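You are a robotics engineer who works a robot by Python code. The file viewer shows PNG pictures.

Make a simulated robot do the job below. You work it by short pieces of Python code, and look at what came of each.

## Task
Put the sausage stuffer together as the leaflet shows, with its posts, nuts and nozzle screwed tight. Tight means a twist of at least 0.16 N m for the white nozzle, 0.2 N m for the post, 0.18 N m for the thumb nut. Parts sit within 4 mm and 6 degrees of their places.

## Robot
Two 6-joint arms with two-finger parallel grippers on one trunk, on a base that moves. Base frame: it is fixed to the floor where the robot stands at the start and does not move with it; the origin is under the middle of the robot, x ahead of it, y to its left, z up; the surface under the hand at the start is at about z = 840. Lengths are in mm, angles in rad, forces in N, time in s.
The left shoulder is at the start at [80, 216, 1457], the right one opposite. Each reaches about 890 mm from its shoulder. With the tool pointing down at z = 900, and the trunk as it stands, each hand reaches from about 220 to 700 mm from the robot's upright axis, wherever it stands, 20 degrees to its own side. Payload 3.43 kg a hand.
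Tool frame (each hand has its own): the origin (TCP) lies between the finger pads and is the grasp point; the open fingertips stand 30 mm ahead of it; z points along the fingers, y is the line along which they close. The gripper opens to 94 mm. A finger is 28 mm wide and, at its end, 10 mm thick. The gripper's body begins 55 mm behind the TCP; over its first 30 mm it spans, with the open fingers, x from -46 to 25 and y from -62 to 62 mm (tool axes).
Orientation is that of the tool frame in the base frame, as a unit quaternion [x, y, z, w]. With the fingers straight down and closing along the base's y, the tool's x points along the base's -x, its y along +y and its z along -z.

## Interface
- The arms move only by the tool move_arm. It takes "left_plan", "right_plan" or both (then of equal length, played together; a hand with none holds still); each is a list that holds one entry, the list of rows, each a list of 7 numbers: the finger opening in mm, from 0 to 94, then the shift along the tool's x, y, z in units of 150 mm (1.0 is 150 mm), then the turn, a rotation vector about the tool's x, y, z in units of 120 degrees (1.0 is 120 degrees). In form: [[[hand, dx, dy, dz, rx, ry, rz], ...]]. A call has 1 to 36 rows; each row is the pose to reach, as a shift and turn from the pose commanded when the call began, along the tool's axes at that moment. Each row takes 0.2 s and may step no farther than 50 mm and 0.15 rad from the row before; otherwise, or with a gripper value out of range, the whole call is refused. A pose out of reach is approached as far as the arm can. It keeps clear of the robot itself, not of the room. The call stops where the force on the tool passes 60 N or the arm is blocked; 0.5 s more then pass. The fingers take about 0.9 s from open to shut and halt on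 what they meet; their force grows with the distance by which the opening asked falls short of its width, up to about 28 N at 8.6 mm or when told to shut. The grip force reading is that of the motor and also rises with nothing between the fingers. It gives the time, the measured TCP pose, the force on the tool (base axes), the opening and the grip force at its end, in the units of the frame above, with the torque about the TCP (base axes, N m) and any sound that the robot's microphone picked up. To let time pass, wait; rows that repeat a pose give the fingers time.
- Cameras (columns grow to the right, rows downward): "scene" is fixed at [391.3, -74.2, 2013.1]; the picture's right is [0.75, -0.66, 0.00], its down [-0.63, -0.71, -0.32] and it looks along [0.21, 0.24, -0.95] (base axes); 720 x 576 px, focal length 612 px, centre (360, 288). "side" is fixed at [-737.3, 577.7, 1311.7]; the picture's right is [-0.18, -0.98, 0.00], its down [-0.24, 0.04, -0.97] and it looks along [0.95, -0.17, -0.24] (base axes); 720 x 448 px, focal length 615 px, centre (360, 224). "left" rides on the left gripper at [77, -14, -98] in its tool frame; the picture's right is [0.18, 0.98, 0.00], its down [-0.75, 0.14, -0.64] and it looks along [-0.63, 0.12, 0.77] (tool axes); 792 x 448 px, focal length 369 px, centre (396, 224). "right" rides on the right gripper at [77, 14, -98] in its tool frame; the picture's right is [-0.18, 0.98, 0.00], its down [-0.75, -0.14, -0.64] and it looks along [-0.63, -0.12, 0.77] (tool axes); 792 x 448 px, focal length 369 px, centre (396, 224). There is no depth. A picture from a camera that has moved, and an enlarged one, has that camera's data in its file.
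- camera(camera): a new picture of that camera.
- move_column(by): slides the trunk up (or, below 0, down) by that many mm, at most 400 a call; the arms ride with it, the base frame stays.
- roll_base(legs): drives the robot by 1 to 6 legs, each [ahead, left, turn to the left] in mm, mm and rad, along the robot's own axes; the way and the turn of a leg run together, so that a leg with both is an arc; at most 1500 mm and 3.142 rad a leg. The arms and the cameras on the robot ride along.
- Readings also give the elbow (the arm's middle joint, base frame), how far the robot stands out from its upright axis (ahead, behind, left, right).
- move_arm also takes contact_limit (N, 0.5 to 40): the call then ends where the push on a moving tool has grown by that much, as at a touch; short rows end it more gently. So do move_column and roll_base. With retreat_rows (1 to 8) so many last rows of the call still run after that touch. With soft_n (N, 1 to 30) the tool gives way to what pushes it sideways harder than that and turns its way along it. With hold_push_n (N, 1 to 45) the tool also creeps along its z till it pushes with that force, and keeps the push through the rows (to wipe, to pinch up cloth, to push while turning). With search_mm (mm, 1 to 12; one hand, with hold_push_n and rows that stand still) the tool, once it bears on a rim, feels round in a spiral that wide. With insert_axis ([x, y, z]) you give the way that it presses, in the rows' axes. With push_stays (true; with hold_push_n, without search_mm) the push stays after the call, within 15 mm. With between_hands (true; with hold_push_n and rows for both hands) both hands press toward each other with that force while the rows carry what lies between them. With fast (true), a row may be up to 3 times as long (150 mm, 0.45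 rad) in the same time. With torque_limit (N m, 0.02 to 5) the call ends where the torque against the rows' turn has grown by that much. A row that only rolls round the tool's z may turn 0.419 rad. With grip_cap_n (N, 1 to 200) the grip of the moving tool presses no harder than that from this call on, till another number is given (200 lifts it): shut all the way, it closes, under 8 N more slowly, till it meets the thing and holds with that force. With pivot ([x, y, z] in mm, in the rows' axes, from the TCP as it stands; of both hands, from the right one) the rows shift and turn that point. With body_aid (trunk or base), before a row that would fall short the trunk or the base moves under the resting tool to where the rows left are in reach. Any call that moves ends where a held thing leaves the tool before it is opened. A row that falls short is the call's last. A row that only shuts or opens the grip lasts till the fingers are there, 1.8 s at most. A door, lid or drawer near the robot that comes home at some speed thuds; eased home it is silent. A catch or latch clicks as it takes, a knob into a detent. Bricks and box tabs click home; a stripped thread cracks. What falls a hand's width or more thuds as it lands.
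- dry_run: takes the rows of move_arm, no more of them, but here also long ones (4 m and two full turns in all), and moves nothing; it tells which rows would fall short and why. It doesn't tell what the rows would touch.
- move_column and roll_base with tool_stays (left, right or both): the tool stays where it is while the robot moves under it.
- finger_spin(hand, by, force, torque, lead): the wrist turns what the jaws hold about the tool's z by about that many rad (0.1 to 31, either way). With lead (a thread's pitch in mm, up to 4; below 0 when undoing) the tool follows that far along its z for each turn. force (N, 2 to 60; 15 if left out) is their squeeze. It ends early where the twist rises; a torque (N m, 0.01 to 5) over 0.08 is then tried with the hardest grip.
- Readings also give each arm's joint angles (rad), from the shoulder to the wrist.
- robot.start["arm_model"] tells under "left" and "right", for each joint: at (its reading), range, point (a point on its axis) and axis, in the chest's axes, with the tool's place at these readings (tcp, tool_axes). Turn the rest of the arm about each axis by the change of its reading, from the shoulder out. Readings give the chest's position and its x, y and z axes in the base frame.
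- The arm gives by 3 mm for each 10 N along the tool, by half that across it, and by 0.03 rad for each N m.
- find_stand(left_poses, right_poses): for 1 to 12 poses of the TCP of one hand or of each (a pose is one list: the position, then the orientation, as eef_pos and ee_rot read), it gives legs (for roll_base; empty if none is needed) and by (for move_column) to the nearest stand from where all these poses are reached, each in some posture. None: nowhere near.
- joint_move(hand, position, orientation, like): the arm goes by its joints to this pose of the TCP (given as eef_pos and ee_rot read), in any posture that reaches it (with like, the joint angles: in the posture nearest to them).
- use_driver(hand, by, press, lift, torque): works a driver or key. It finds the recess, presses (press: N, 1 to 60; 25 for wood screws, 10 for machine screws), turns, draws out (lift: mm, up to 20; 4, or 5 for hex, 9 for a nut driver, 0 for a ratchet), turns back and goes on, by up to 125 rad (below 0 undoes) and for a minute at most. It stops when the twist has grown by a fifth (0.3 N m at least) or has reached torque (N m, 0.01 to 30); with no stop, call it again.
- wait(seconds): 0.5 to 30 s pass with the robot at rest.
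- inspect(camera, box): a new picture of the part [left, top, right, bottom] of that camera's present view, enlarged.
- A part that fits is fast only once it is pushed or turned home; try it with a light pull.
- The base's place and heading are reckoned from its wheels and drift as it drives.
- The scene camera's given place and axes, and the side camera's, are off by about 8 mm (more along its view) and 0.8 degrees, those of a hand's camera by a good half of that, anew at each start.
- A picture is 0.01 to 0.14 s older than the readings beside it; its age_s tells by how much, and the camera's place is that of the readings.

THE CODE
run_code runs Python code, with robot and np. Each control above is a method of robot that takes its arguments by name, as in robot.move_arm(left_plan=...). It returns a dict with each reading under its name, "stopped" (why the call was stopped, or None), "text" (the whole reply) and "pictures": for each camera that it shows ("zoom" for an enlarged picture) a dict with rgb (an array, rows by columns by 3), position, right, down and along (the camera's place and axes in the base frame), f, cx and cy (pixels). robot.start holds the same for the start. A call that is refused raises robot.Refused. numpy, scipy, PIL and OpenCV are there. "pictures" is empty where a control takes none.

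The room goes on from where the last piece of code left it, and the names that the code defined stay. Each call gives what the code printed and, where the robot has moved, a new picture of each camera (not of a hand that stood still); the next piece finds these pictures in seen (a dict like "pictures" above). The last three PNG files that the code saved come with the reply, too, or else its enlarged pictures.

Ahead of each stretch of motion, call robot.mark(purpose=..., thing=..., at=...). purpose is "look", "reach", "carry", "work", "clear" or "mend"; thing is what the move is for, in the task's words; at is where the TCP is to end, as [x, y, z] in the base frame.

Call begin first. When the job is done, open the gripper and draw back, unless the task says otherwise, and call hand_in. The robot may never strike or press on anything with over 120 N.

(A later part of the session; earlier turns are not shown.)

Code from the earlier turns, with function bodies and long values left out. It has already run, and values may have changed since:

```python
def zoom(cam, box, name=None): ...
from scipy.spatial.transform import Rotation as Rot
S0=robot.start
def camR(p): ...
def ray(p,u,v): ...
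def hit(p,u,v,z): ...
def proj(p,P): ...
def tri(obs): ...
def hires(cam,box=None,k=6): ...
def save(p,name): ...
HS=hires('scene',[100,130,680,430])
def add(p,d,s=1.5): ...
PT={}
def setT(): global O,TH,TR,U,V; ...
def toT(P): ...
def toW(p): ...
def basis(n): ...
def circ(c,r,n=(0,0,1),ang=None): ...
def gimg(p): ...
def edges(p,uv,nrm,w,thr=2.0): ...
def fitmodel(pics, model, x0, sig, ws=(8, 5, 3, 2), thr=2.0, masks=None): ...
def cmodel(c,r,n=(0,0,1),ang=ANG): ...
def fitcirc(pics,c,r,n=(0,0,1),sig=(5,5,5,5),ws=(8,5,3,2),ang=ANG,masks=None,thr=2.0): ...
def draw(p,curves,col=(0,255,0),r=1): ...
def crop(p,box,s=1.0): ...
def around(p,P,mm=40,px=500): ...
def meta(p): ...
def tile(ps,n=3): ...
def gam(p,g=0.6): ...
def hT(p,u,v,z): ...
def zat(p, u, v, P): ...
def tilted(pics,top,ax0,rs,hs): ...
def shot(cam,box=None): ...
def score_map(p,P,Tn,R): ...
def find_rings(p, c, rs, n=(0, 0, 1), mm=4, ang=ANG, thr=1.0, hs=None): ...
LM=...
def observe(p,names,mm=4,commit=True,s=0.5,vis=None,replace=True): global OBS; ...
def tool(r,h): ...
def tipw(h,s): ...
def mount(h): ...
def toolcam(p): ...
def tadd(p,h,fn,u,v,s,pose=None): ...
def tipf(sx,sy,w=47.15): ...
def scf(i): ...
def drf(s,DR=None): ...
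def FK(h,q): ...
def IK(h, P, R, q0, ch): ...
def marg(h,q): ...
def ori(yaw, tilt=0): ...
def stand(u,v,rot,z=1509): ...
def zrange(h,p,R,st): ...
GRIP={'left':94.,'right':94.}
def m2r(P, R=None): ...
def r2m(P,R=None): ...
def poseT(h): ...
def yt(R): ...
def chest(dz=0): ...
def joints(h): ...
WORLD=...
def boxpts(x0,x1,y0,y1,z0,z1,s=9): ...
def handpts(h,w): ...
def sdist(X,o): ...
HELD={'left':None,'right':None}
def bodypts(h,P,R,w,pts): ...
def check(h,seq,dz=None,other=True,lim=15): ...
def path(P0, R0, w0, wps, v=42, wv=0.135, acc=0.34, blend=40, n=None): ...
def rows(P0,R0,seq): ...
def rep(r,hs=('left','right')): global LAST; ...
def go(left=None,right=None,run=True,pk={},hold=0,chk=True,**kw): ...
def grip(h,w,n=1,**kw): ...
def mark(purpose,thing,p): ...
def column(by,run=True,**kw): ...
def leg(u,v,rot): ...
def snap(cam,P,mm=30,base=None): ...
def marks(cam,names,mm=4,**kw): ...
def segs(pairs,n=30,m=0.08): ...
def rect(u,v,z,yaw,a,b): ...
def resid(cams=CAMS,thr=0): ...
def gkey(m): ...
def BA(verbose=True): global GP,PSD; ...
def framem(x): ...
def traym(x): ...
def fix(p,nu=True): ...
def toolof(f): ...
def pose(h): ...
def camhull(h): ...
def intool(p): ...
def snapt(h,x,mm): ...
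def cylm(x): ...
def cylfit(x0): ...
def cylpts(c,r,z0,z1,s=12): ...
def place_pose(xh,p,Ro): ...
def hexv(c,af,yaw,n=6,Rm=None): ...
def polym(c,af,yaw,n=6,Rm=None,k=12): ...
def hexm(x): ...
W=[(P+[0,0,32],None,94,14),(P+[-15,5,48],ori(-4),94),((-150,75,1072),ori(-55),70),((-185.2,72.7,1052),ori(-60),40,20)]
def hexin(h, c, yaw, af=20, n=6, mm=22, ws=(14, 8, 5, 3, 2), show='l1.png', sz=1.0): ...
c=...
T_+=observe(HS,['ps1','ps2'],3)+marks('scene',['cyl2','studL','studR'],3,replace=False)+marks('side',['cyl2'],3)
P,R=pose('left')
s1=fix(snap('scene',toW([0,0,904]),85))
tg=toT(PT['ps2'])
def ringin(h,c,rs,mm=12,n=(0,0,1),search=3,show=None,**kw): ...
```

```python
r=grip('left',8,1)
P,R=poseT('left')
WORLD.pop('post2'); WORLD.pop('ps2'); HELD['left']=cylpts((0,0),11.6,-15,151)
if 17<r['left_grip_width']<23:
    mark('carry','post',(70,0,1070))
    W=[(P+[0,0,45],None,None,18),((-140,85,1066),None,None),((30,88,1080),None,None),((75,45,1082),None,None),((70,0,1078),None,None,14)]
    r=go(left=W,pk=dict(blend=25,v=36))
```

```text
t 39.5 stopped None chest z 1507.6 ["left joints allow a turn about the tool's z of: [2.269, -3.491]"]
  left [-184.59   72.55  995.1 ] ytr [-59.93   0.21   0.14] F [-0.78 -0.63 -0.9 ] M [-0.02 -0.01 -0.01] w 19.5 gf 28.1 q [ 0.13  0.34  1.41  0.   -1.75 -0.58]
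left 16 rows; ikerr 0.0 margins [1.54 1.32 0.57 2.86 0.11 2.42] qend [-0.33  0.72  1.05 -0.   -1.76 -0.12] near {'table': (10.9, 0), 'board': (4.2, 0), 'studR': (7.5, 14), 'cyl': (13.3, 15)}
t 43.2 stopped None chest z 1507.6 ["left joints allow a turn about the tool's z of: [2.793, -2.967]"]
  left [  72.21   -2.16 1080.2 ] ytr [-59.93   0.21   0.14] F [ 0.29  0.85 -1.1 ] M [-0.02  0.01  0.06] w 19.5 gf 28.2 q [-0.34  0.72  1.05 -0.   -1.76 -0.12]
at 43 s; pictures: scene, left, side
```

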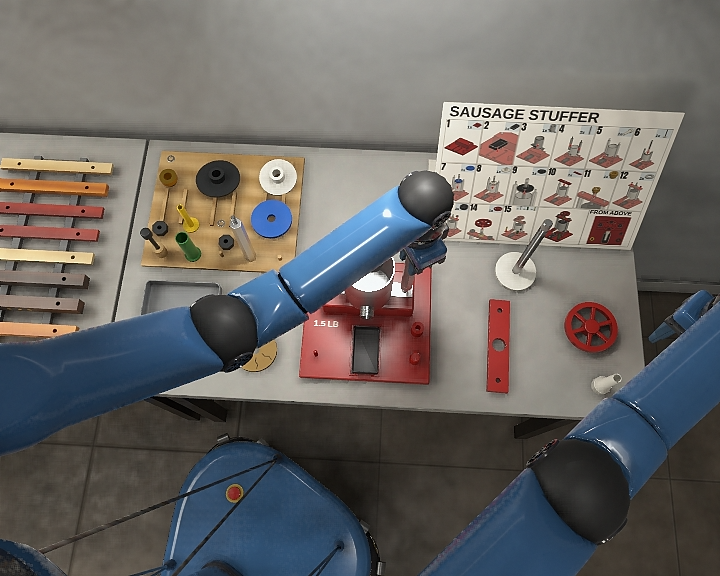

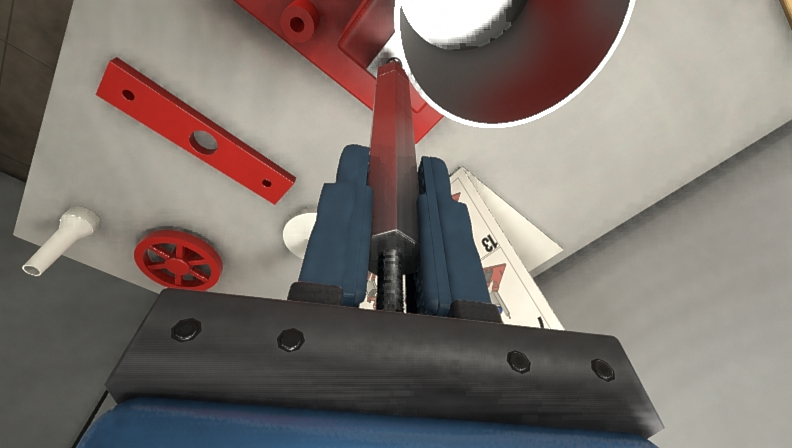

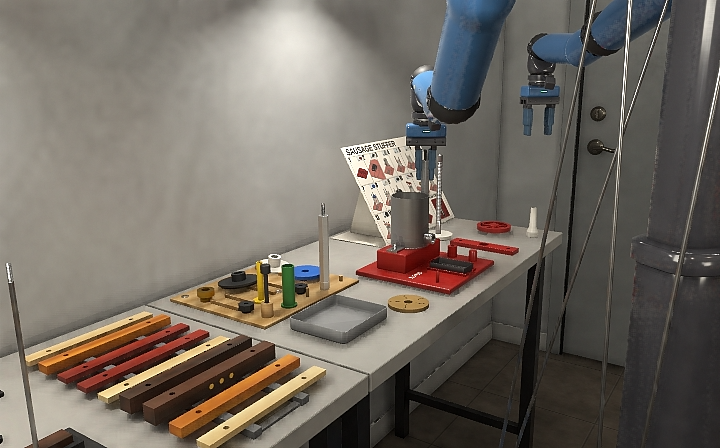

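```python
T_=marks('left',['sock','bar1','barc','bar2','cyl2','wheel'],3); BA(); setT()
P,R=pose('left'); print(toT(P),yt(R))
def prism(top,bot,Rm,af,yaw,n=6,cam=None,k=14):
    # edges of a prism that face the camera
    z=(bot-top)/np.linalg.norm(bot-top); x=Rm[:,0]-z*(Rm[:,0]@z); x/=np.linalg.norm(x); M=np.array([x,np.cross(z,x),z]).T
    a=hexv(top,af,yaw,n,M); b=hexv(bot,af,yaw,n,M); return a,b
top=P+R@[0,0,-15]; bot=P+R@[0,0,151]
a,b=prism(top,bot,R,20,30); cv=[segs([(a[i],b[i]) for i in range(6)],30,0)[0],segs([(b[i],b[(i+1)%6]) for i in range(6)],6,0)[0],segs([(a[i],a[(i+1)%6]) for i in range(6)],6,0)[0],circ(PT['studR'],4)[::8]]
p1=fix(snap('left',bot,20)); p2=fix(snap('scene',bot+[0,0,40],50)); p3=fix(snap('side',bot+[0,0,70],90)); p4=fix(snap('left',top,20))
save(tile([draw(p1,cv),draw(p4,cv),draw(around(p2,bot+[0,0,30],35,570),cv),draw(p3,cv)],2),'l1.png')
```

```text
left sock {'n': 240, 'inl': 0.99, 'med': 0.45, 'q': 3.1, 'shift': array([-1.23, -0.75]), 'scale': 0.0, 'ppm': 8.3} 
left bar1 {'n': 120, 'inl': 1.0, 'med': 0.21, 'q': 4.8, 'shift': array([-1.39, -0.75]), 'scale': -0.5, 'ppm': 5.6} 
left barc {'n': 120, 'inl': 0.93, 'med': 0.3, 'q': 4.4, 'shift': array([-1.37, -0.87]), 'scale': 0.1, 'ppm': 6.1} 
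left bar2 {'n': 120, 'inl': 0.97, 'med': 0.27, 'q': 4.5, 'shift': array([-1.52, -0.78]), 'scale': -0.8, 'ppm': 6.7} 
left cyl2 {'n': 126, 'inl': 0.98, 'med': 0.19, 'q': 4.0, 'shift': array([-1.05, -0.46]), 'scale': 0.2, 'ppm': 4.0} 
left wheel {'n': 235, 'inl': 0.96, 'med': 0.19, 'q': 3.6, 'shift': array([-1.6 , -0.83]), 'scale': -0.1, 'ppm': 3.7} 
rms 0.33 bad []
left [-0.14  0.15  0.25] [ 1.85 -4.21 -6.12] +- [0.05 0.04 0.04] [0.15 0.2  0.35]
right [ 0.23 -0.38  0.07] [0.71 1.5  1.83] +- [0.06 0.05 0.04] [0.16 0.2  0.35]
drift 1 [ 1.12 -2.89] -0.275
nuis [('l', [0.02, -0.03, -0.04], [1.1, 0.5, -0.6]), ('r', [0.01, 0.02, -0.01], [-0.1, -1.1, 0.2]), ('r', [-0.0, 0.08, 0.01], [-0.3, -0.5, -1.0])]
[  70.91   -1.56 1079.49] [-59.87   0.21   0.1 ]
at 43 s; pictures: l1.png
```

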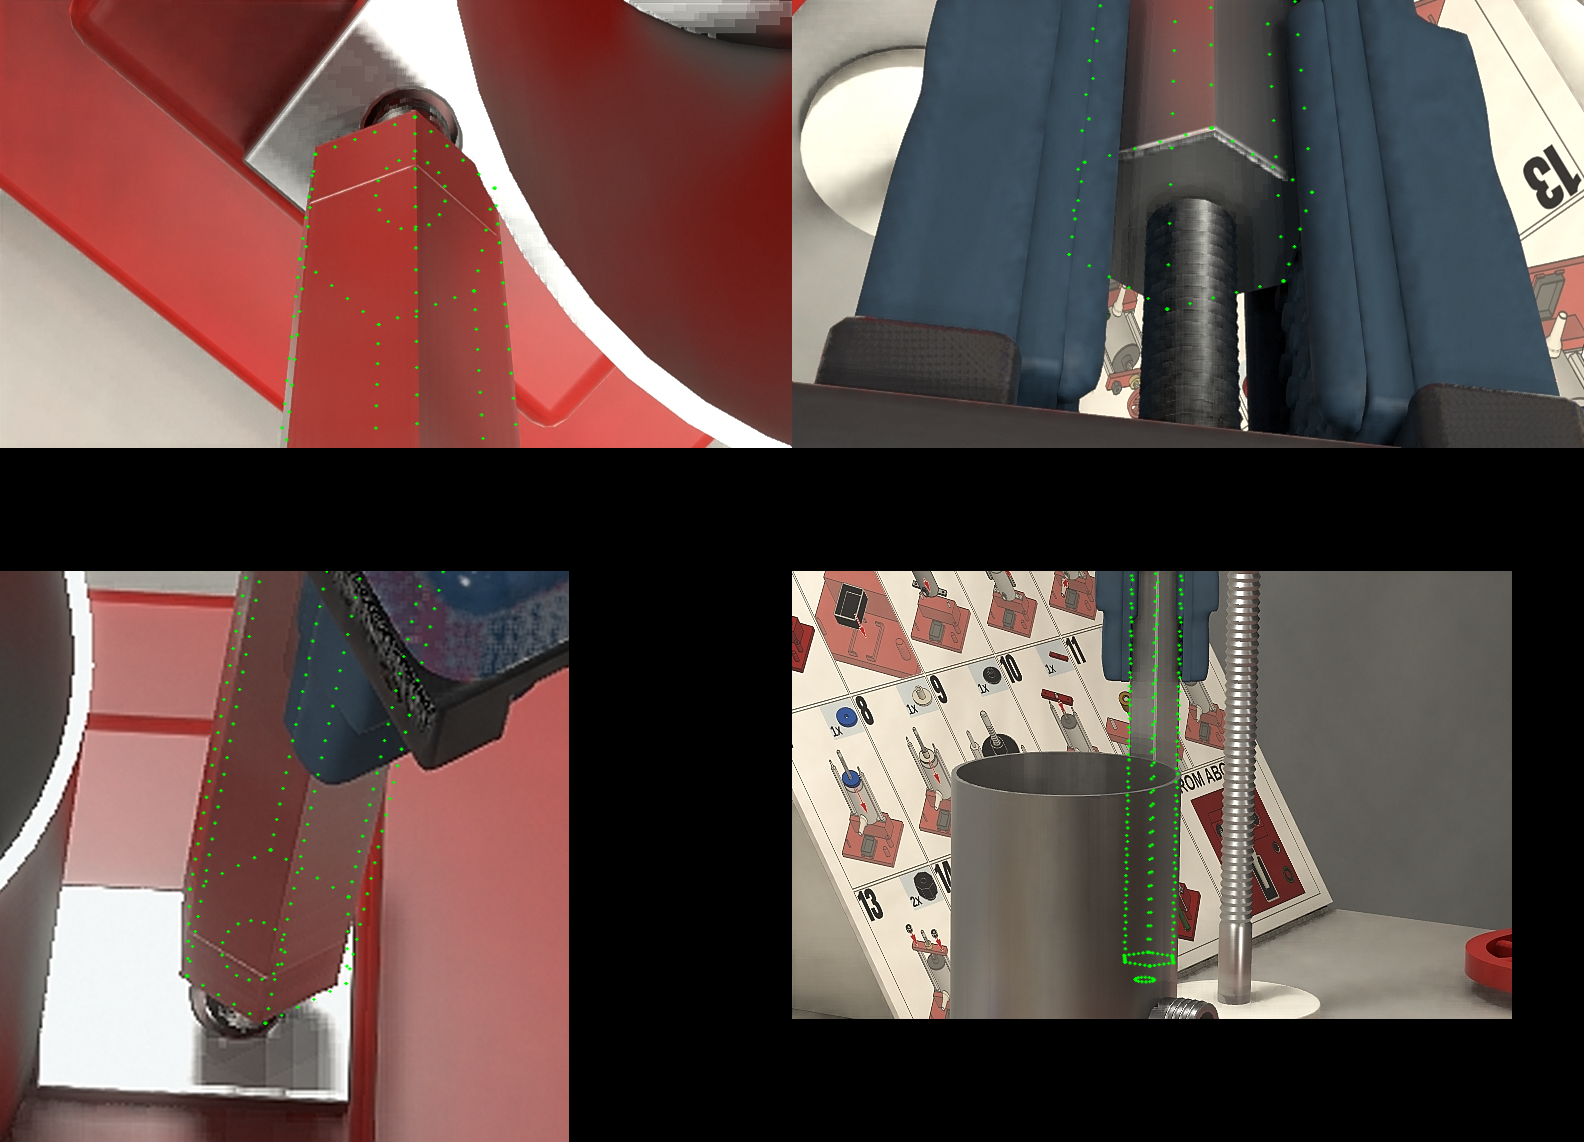

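```python
def prism_model(R0,af,L,n=6,k=24,top=True):
    def geo(x):
        Rm=R0@Rot.from_rotvec(x[3:6]).as_matrix(); a=hexv(x[:3],af,180/n,n,Rm); return a,a+Rm[:,2]*L,Rm
    def model(x):
        a,b,Rm=geo(x); return segs([(a[i],b[i]) for i in range(n)]+[(b[i],b[(i+1)%n]) for i in range(n)]+[(a[i],a[(i+1)%n]) for i in range(n)],k,0.1)
    def mask(x,p,zmin=None):
        a,b,Rm=geo(x); fv=np.array([((a[i]+a[(i+1)%n])/2-x[:3])@(p['position']-(a[i]+a[(i+1)%n])/2)>0 for i in range(n)])
        sil=fv^np.roll(fv,1); m=np.repeat(np.r_[sil|(fv&np.roll(fv,1)),fv,np.ones(n,bool)&top],k); return lambda P,uv:m
    return model,mask,geo
def postfit(P,R,x0=None,cams=('scene',)):
    top=P+R@[0,0,-15]; bot=P+R@[0,0,151]; model,mask,geo=prism_model(R,20,166); x0=np.r_[top,0,0,0] if x0 is None else x0
    ps=[fix(snap('left',bot,20)),fix(snap('left',top,20))]+[fix(snap(c,bot+[0,0,30],40)) for c in cams]
    x,i=fitmodel(ps,model,x0,[1,1,0.7,.02,.02,.03],ws=(10,7,5,3,2),thr=1.5,masks=[mask(x0,p) for p in ps])
    a,b,Rm=geo(x); print('top',toT(x[:3]),'in tool',R.T@(x[:3]-P),'bot',toT(b.mean(0)),'in tool',R.T@(b.mean(0)-P),'rot',np.degrees(x[3:]),i)
    save(tile([draw(p if p['cam']=='left' else around(p,bot+[0,0,15],25,448),[model(x)[0][mask(x,p)(0,0)][::2]]) for p in ps],2),'l1.png'); return x[:3],b.mean(0),Rm
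tp,bt,Rm=postfit(P,R)
```

```text
top [  69.83   -2.26 1095.62] in tool [  1.23  -0.03 -16.14] bot [ 70.37  -1.73 929.62] in tool [  1.12  -0.13 149.86] rot [ 0.04 -0.04  0.17] {'n': 518, 'inl': 0.7, 'med': 0.5}
at 43 s; pictures: l1.png
```

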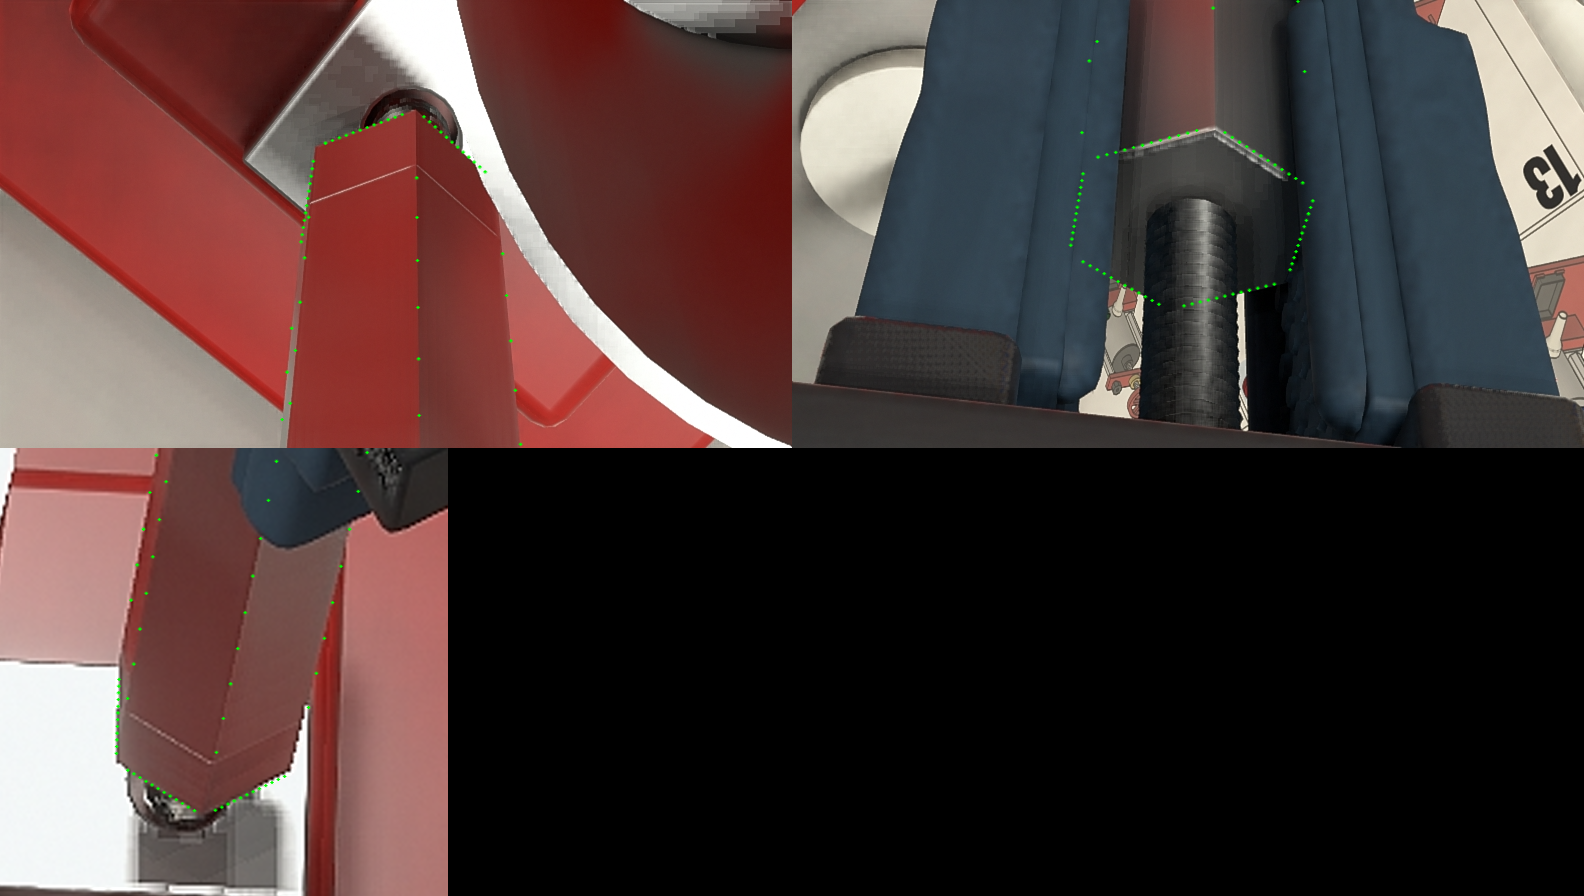

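```python
p0=toT(P); c=np.array([70-toT(bt)[0]+0.15,0-toT(bt)[1],0]); print(c)
r=go(left=[(p0+c+[0,0,-4],None,None,4),(p0+c+[0,0,-20],None,None,3)],pk=dict(blend=2),contact_limit=5,chk=False)
T_=marks('left',['sock','bar1','bar2','cyl2'],3); BA(False); setT(); P,R=pose('left'); print(toT(P),yt(R))
tp,bt,Rm=postfit(P,R)
```

```text
[-0.22  1.73  0.  ]
t 45.3 stopped stopped in row 7 (left hand): the force on the tool changed by as much as was asked; the commanded pose now lies on the row's line, as far along as the tool got chest z 1507.6 ["left joints allow a turn about the tool's z of: [2.793, -3.142]", "stopped in row 7 (left hand): the force on the tool changed by as much as was asked; the commanded pose now lies on the row's line, as far along as the tool got"]
  left [  71.14   -0.8  1059.5 ] ytr [-59.92  -0.01   0.11] F [-0.99 -0.13 -1.5 ] M [-0.08  0.04 -0.03] w 19.5 gf 28.0 q [-0.33  0.72  0.98 -0.   -1.7  -0.12]
left sock {'n': 240, 'inl': 0.98, 'med': 0.44, 'q': 3.0, 'shift': array([-0.75,  0.25]), 'scale': 0.1, 'ppm': 8.8} 
left bar1 {'n': 120, 'inl': 0.98, 'med': 0.18, 'q': 5.0, 'shift': array([-0.75,  0.53]), 'scale': -0.8, 'ppm': 5.8} 
left bar2 {'n': 120, 'inl': 0.94, 'med': 0.29, 'q': 4.2, 'shift': array([-0.8 ,  0.49]), 'scale': -1.2, 'ppm': 7.0} 
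left cyl2 {'n': 131, 'inl': 0.98, 'med': 0.22, 'q': 3.9, 'shift': array([-0.55,  0.06]), 'scale': 0.4, 'ppm': 4.0} 
[  70.79    0.3  1060.04] [-59.9    0.09   0.05]
top [  69.51   -0.48 1076.27] in tool [  1.48  -0.02 -16.22] bot [ 70.18   0.06 910.27] in tool [  0.89  -0.03 149.77] rot [ 0.01 -0.21  0.02] {'n': 503, 'inl': 0.67, 'med': 0.53}
at 45 s; pictures: scene, left, side, l1.png
```

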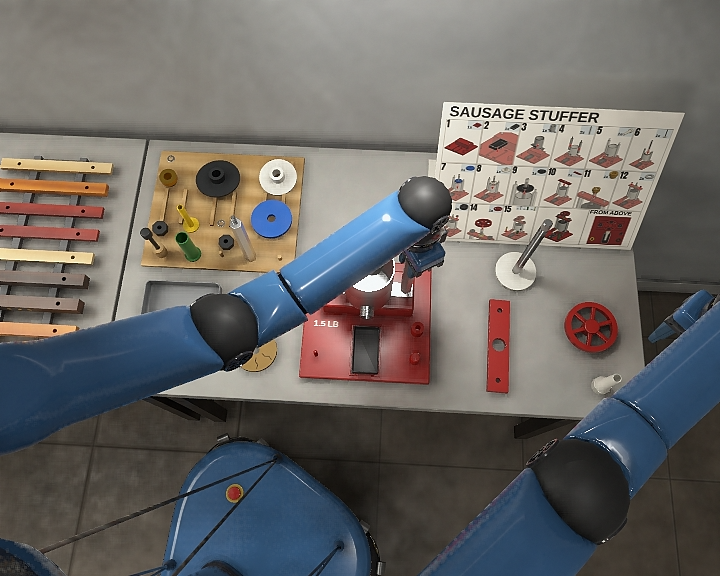

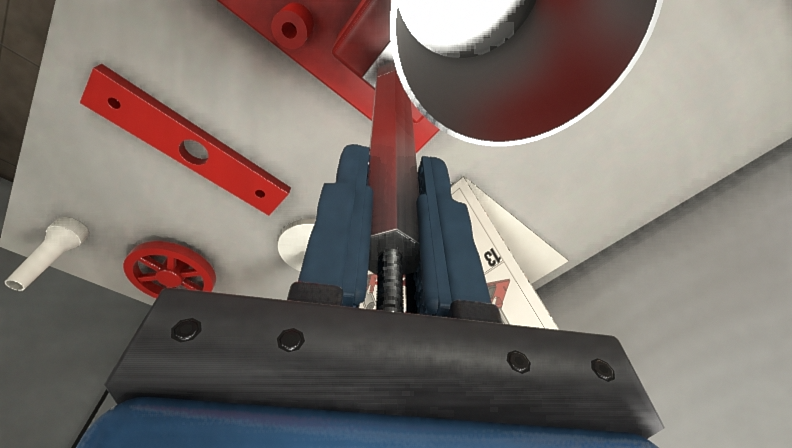

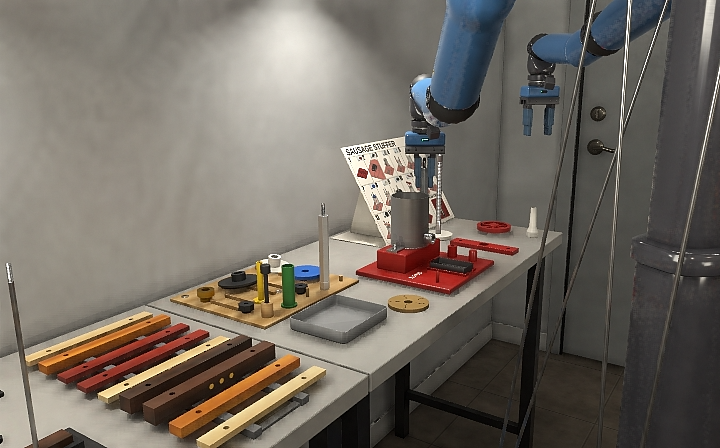

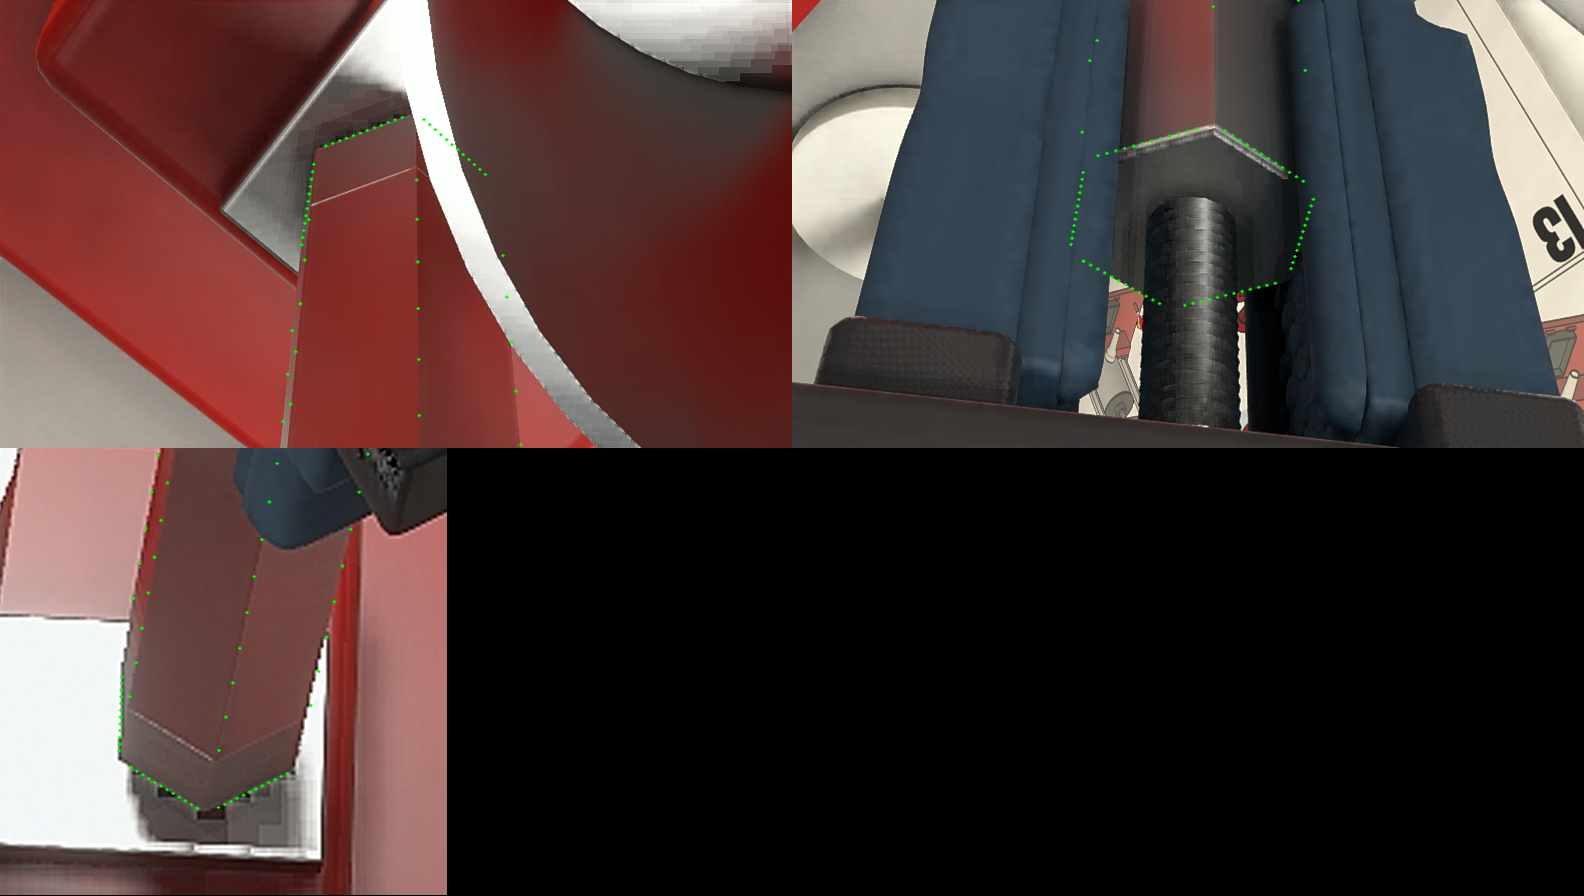

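```python
mark('work','post',(70,0,1055))
r=robot.finger_spin(hand='left',by=12.6,force=15,torque=0.3,lead=1.5); rep(r,['left']); GRIP['left']=r['left_grip_width']
print({k:v for k,v in r.items() if k not in S0 and k!='pictures'})
```

```text
t 90.0 stopped None chest z 1507.6 ['fingers rolled: 12.601', 'strokes: 6']
  left [  70.69   -0.57 1057.8 ] ytr [-62.7    0.37  -0.18] F [-0.42  0.71  0.  ] M [ 0.01 -0.01  0.02] w 31.7 gf 0.0 q [-0.33  0.71  0.99  0.   -1.7  -0.17]
{'left_mean force': [-0.29, -0.38, -0.46], 'right_mean force': [-0.05, 0.12, -0.07], 'fingers rolled': 12.601, 'strokes': 6}
at 90 s; pictures: scene, left, side
```

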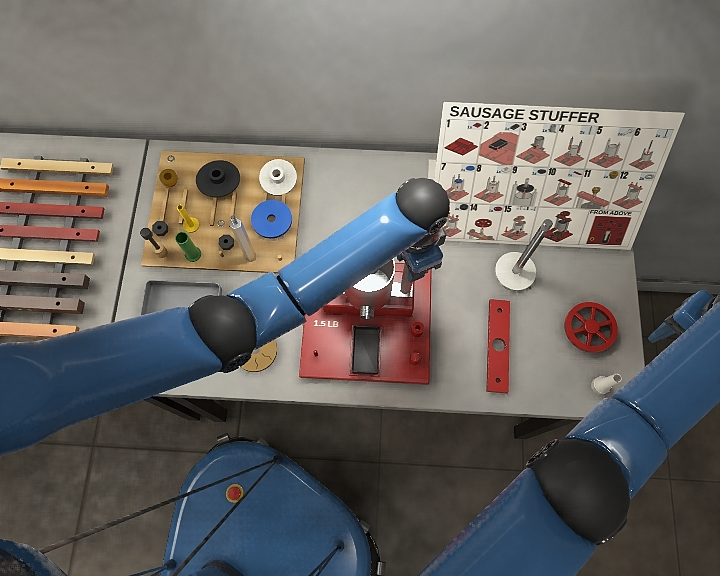

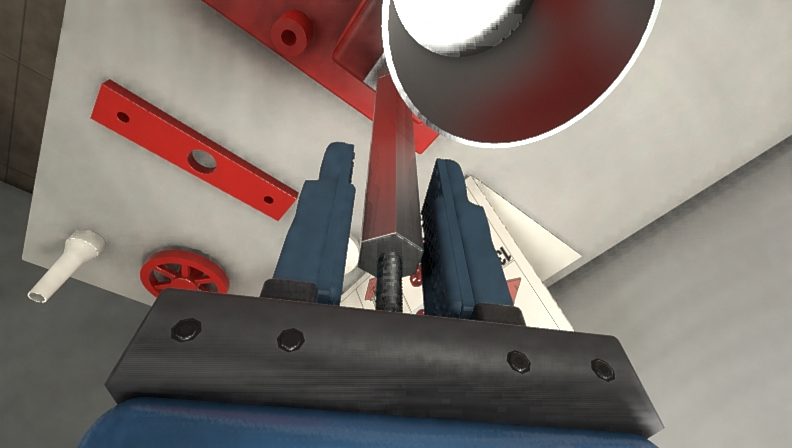

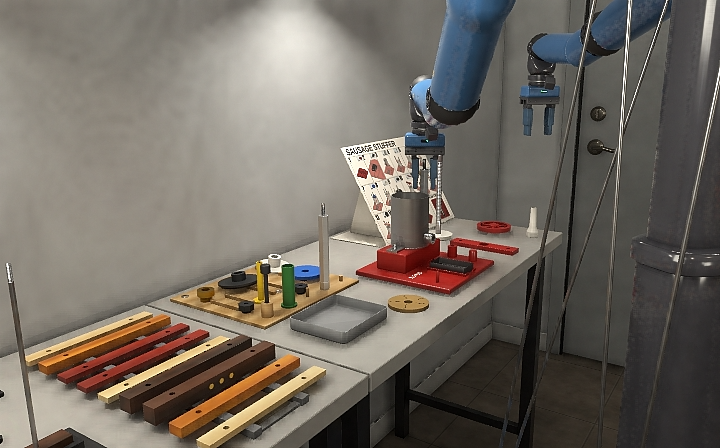

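```python
q=fix(snap('side',toW([70,0,1075]),35)); q2=fix(snap('scene',toW([70,0,915]),35))
zs=np.arange(1066,1106,2); save(tile([draw(around(q,toW([70,0,1085]),25,600),[toW([70,0,z]) for z in(1070,1075,1096,1101)],r=2),around(q2,toW([70,0,915]),25,600)],2),'l2.png')
T_=marks('left',['sock','bar1','bar2','cyl2'],3); BA(False); setT(); P,R=pose('left'); print(toT(P),yt(R))
tp,bt,Rm=postfit(P,R,np.r_[toW([70,0,1072]),0,0,0])
```

```text
left sock {'n': 240, 'inl': 0.97, 'med': 0.46, 'q': 3.1, 'shift': array([-0.39, -0.96]), 'scale': -0.4, 'ppm': 8.8} 
left bar1 {'n': 120, 'inl': 1.0, 'med': 0.16, 'q': 4.8, 'shift': array([-0.39, -1.44]), 'scale': -1.1, 'ppm': 5.8} 
left bar2 {'n': 120, 'inl': 0.98, 'med': 0.22, 'q': 4.5, 'shift': array([ 0.04, -1.26]), 'scale': -1.4, 'ppm': 6.9} 
left cyl2 {'n': 132, 'inl': 0.99, 'med': 0.18, 'q': 4.0, 'shift': array([-1.04, -0.84]), 'scale': -0.6, 'ppm': 4.0} 
[  69.59   -0.59 1057.07] [-62.71   0.44  -0.1 ]
top [  69.36   -0.55 1073.21] in tool [  0.06   0.11 -16.14] bot [ 70.19   0.05 907.22] in tool [  0.33   0.56 149.86] rot [-0.15  0.09 -0.11] {'n': 492, 'inl': 0.65, 'med': 0.56}
at 90 s; pictures: l2.png, l1.png
```

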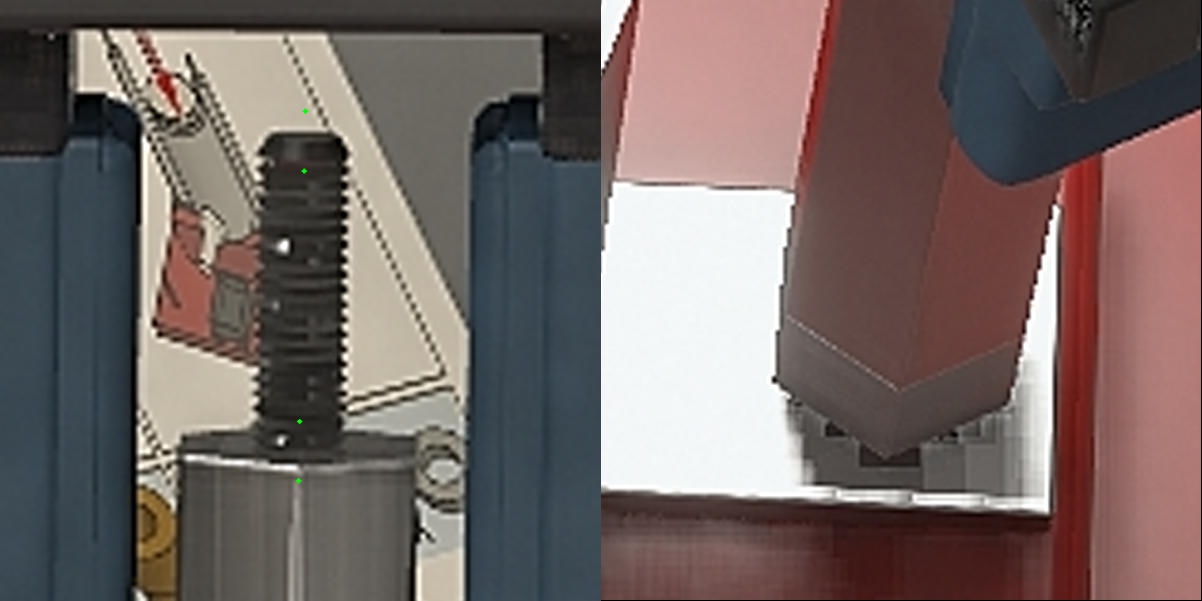

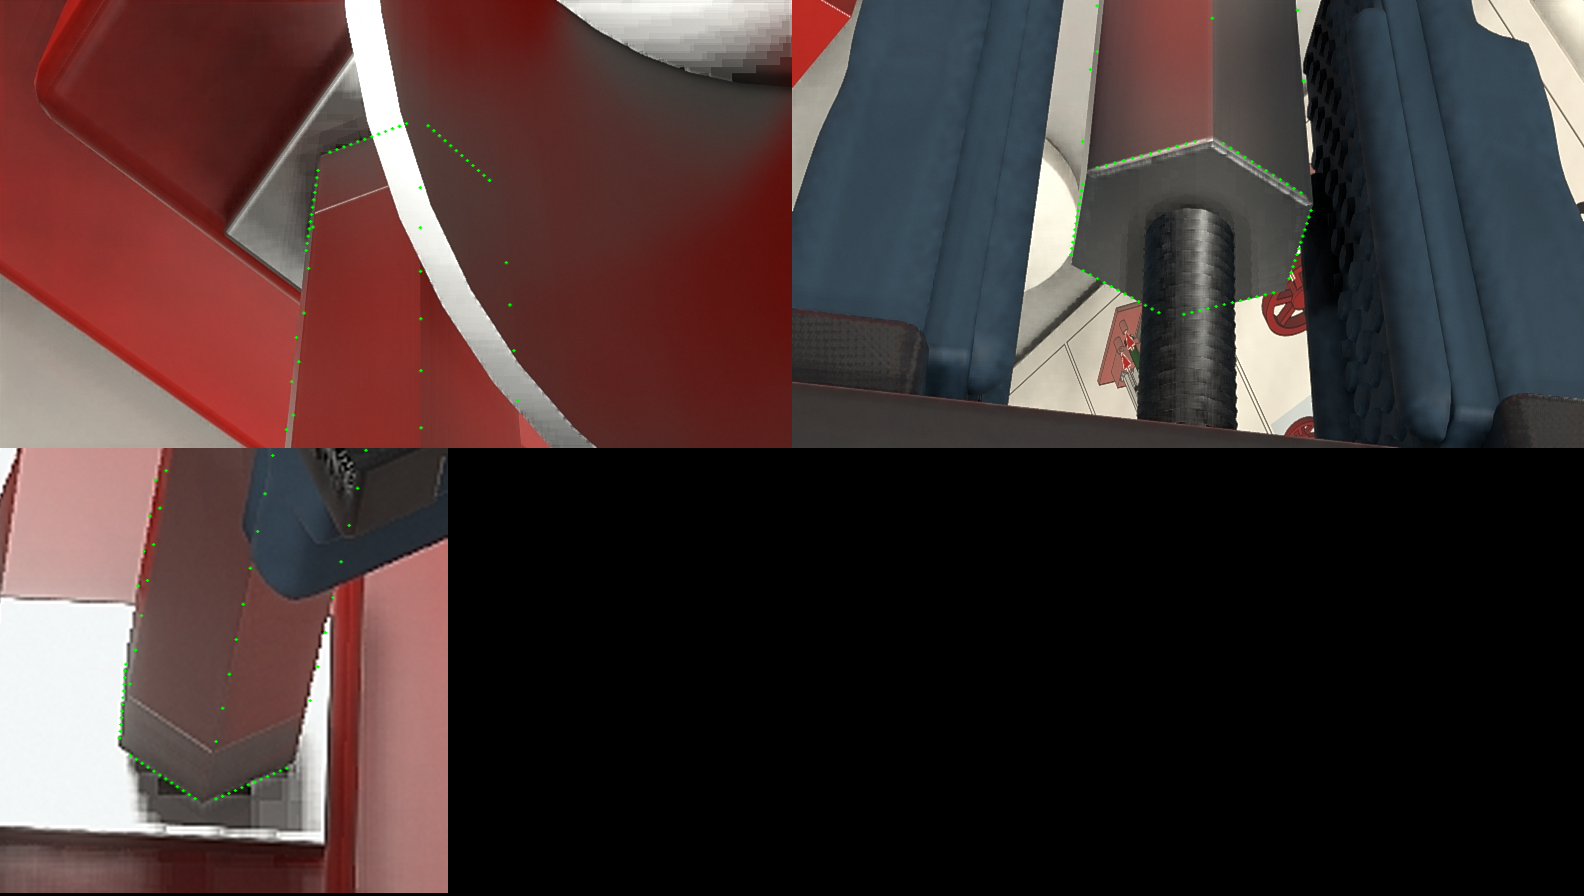

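```python
def spin(h,by,force,torque,lead):
    r=robot.finger_spin(hand=h,by=by,force=force,torque=torque,lead=lead); rep(r,[h]); GRIP[h]=r[h+'_grip_width']; return r
r=spin('left',19,15,0.3,1.5)
```

```text
t 150.9 stopped the twist at the wrist rose to the torque asked for chest z 1507.6 ['fingers rolled: 12.811', 'strokes: 8', 'stopped: the twist at the wrist rose to the torque asked for']
  left [  69.54   -0.91 1052.4 ] ytr [-22.14   0.09  -0.14] F [-0.28  0.29 -0.1 ] M [0.   0.   0.02] w 32.3 gf 0.0 q [-0.33  0.71  0.98 -0.   -1.69  0.54]
at 151 s; pictures: scene, left, side
```

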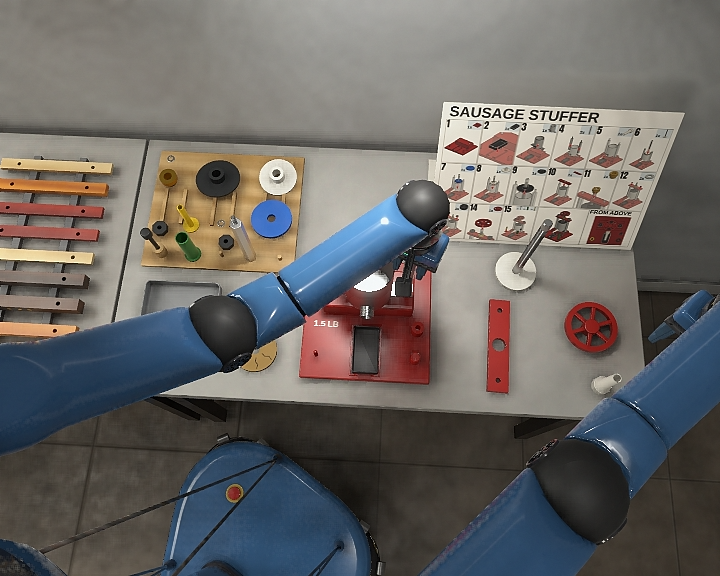

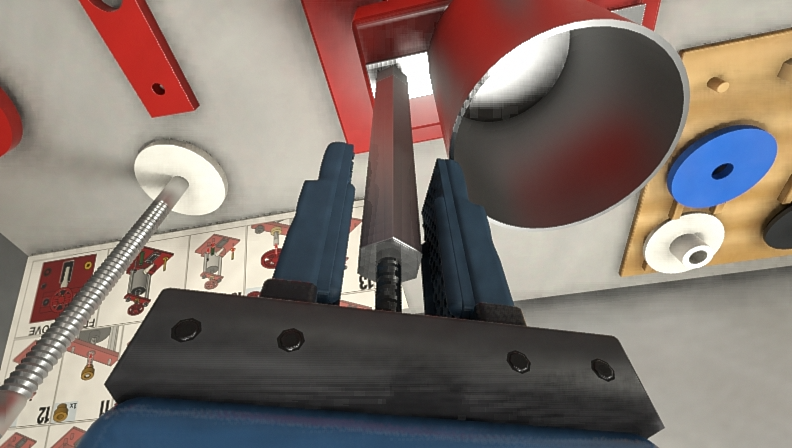

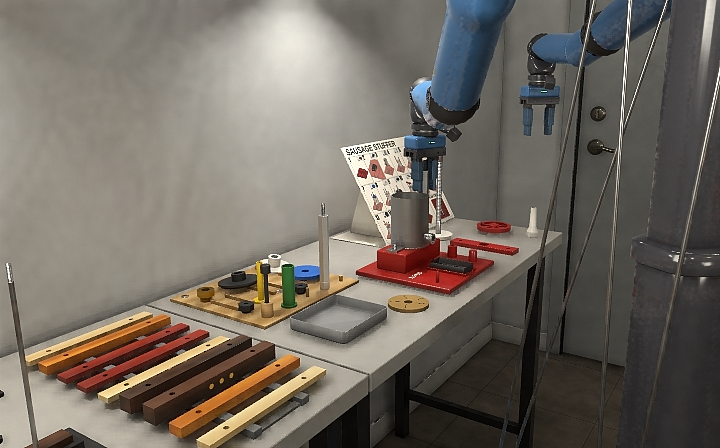

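```python
T_=marks('left',['bar1','cyl2','blue','white'],3); BA(False); setT(); P,R=pose('left'); print(toT(P),yt(R))
model,mask,geo=prism_model(R,20,166); x0=np.r_[toW([69.7,0,1070]),0,0,-0.08]
ps=[fix(snap('left',toW([70,0,904]),20)),fix(snap('left',toW([70,0,1070]),20)),fix(snap('side',toW([70,0,1060]),35))]
x,i=fitmodel(ps,model,x0,[1,1,1,.01,.01,.1],ws=(12,8,5,3,2),thr=1.5,masks=[mask(x0,p) for p in ps]); a,b,Rm=geo(x); print(toT(x[:3]),toT(b.mean(0)),np.degrees(x[3:]),i)
save(tile([draw(p,[model(x)[0][mask(x,p)(0,0)][::2]]) for p in ps],2),'l1.png')
```

```text
left bar1 {'n': 120, 'inl': 0.93, 'med': 0.32, 'q': 4.7, 'shift': array([-0.24, -1.85]), 'scale': -0.4, 'ppm': 7.3} 
left cyl2 {'n': 225, 'inl': 0.92, 'med': 0.18, 'q': 4.1, 'shift': array([-0.26, -1.24]), 'scale': 0.2, 'ppm': 4.0} 
left blue {'n': 240, 'inl': 1.0, 'med': 0.15, 'q': 6.1, 'shift': array([-0.46, -0.63]), 'scale': 0.1, 'ppm': 4.2} 
left white {'n': 237, 'inl': 0.98, 'med': 0.09, 'q': 6.0, 'shift': array([-0.6 , -0.59]), 'scale': 0.2, 'ppm': 5.7} 
[  69.5    -1.41 1052.46] [-22.1    0.13   0.02]
[  69.76   -0.44 1069.92] [ 70.06   0.15 903.92] [ 0.05 -0.1  -3.51] {'n': 350, 'inl': 0.69, 'med': 0.51}
at 151 s; pictures: l1.png
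```

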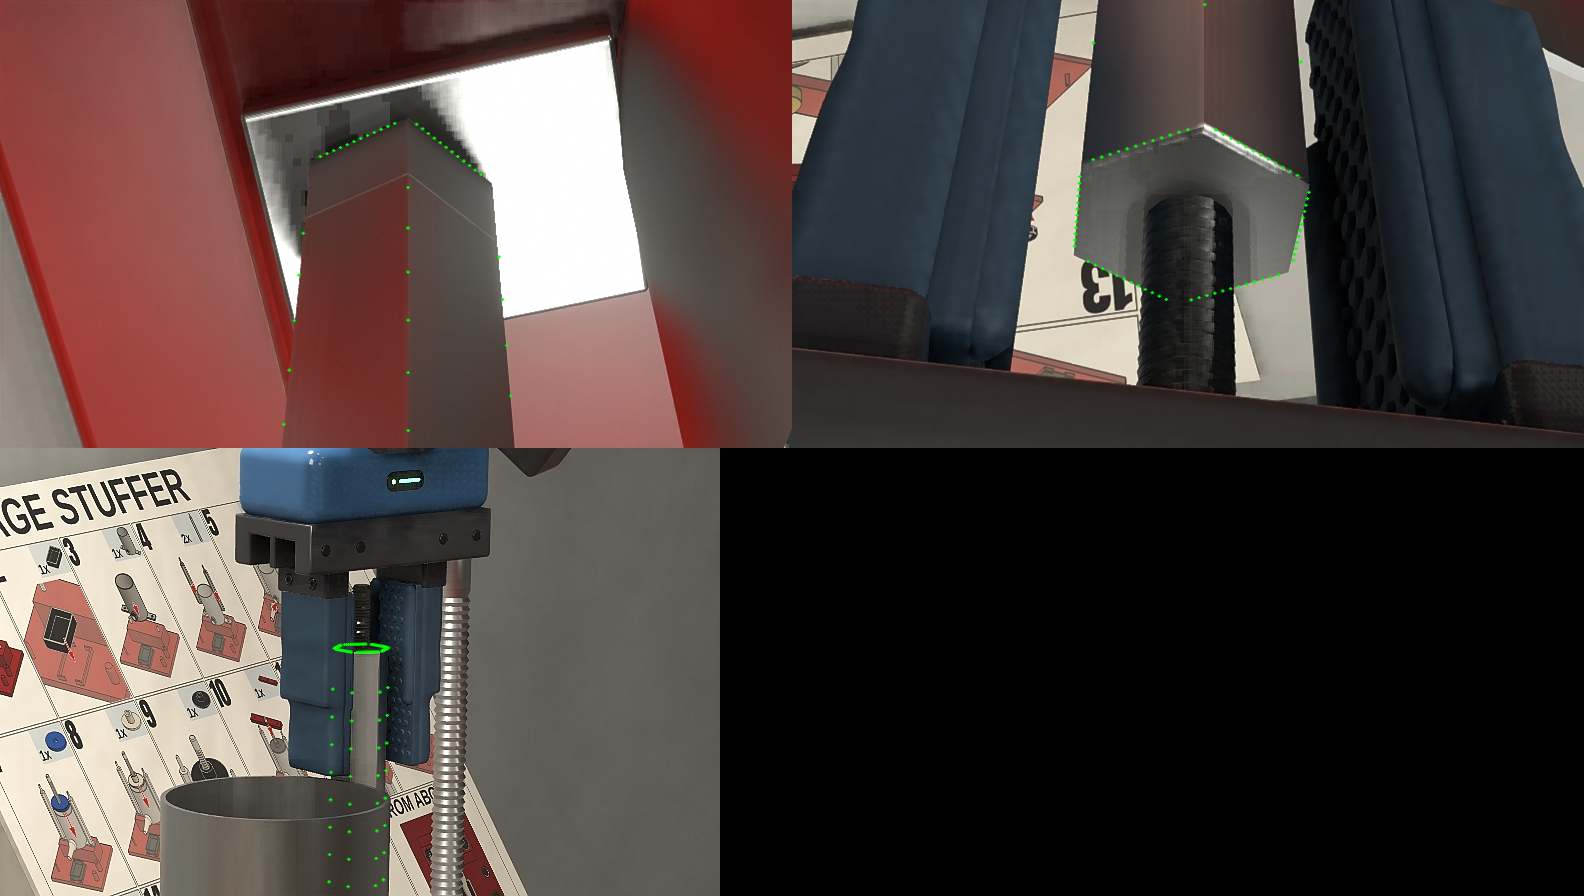

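```python
HELD['left']=None; WORLD['postR']=('c',70,0,11.6,904,1070); WORLD['psR']=('c',70,0,4,904,1096); WORLD.pop('studR')
p0=toT(P); d=-R[:,0]@TR
mark('reach','post',(-245.1,72.8,998))
W=[(p0+d*25+[0,0,14],None,42,15),(p0+d*70+[0,0,20],None,44),((-20,115,1070),ori(-45),44),((-180,110,1056),ori(-60),44),((-245.1,72.8,1046),ori(-60),40,20)]
s=go(left=W,run=False,pk=dict(blend=30))
r=go(left=W,pk=dict(blend=30),chk=False)
T_=marks('left',['blue','white','ps1','lid'],3); BA(False); setT(); P,R=pose('left'); print(toT(P),yt(R),toT(PT['ps1']))
```

```text
left 16 rows; ikerr 0.0 margins [1.54 1.17 0.25 2.86 0.07 2.3 ] qend [ 0.25  0.3   1.64  0.   -1.94 -0.7 ] near {'cyl': (6.0, 0), 'postR': (5.6, 0), 'psR': (13.2, 0), 'post1': (9.9, 15)}
every row is in reach
t 154.6 stopped None chest z 1507.6 ["left joints allow a turn about the tool's z of: [2.269, -3.665]"]
  left [-247.38   75.25 1046.6 ] ytr [-60.04   0.11   0.01] F [-0.7   0.85  1.  ] M [-0.02  0.04  0.01] w 41.1 gf 0.1 q [ 0.25  0.3   1.63  0.   -1.93 -0.7 ]
left blue {'n': 213, 'inl': 0.92, 'med': 0.18, 'q': 4.7, 'shift': array([-1.51,  0.69]), 'scale': 0.1, 'ppm': 4.2} 
left white {'n': 156, 'inl': 0.98, 'med': 0.13, 'q': 3.5, 'shift': array([-1.57,  0.64]), 'scale': 0.2, 'ppm': 6.3} 
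left ps1 {'n': 120, 'inl': 0.91, 'med': 0.29, 'q': 4.0, 'shift': array([-1.06,  0.86]), 'scale': 3.4, 'ppm': 16.1} 
left lid {'n': 240, 'inl': 0.99, 'med': 0.16, 'q': 3.0, 'shift': array([-1.58,  0.78]), 'scale': 0.2, 'ppm': 7.6} 
[-245.56   73.99 1045.22] [-60.03   0.09   0.  ] [-245.     72.95 1037.14]
at 155 s; pictures: scene, left, side, 379_zoom.png, 380_zoom.png, 381_zoom.png
```

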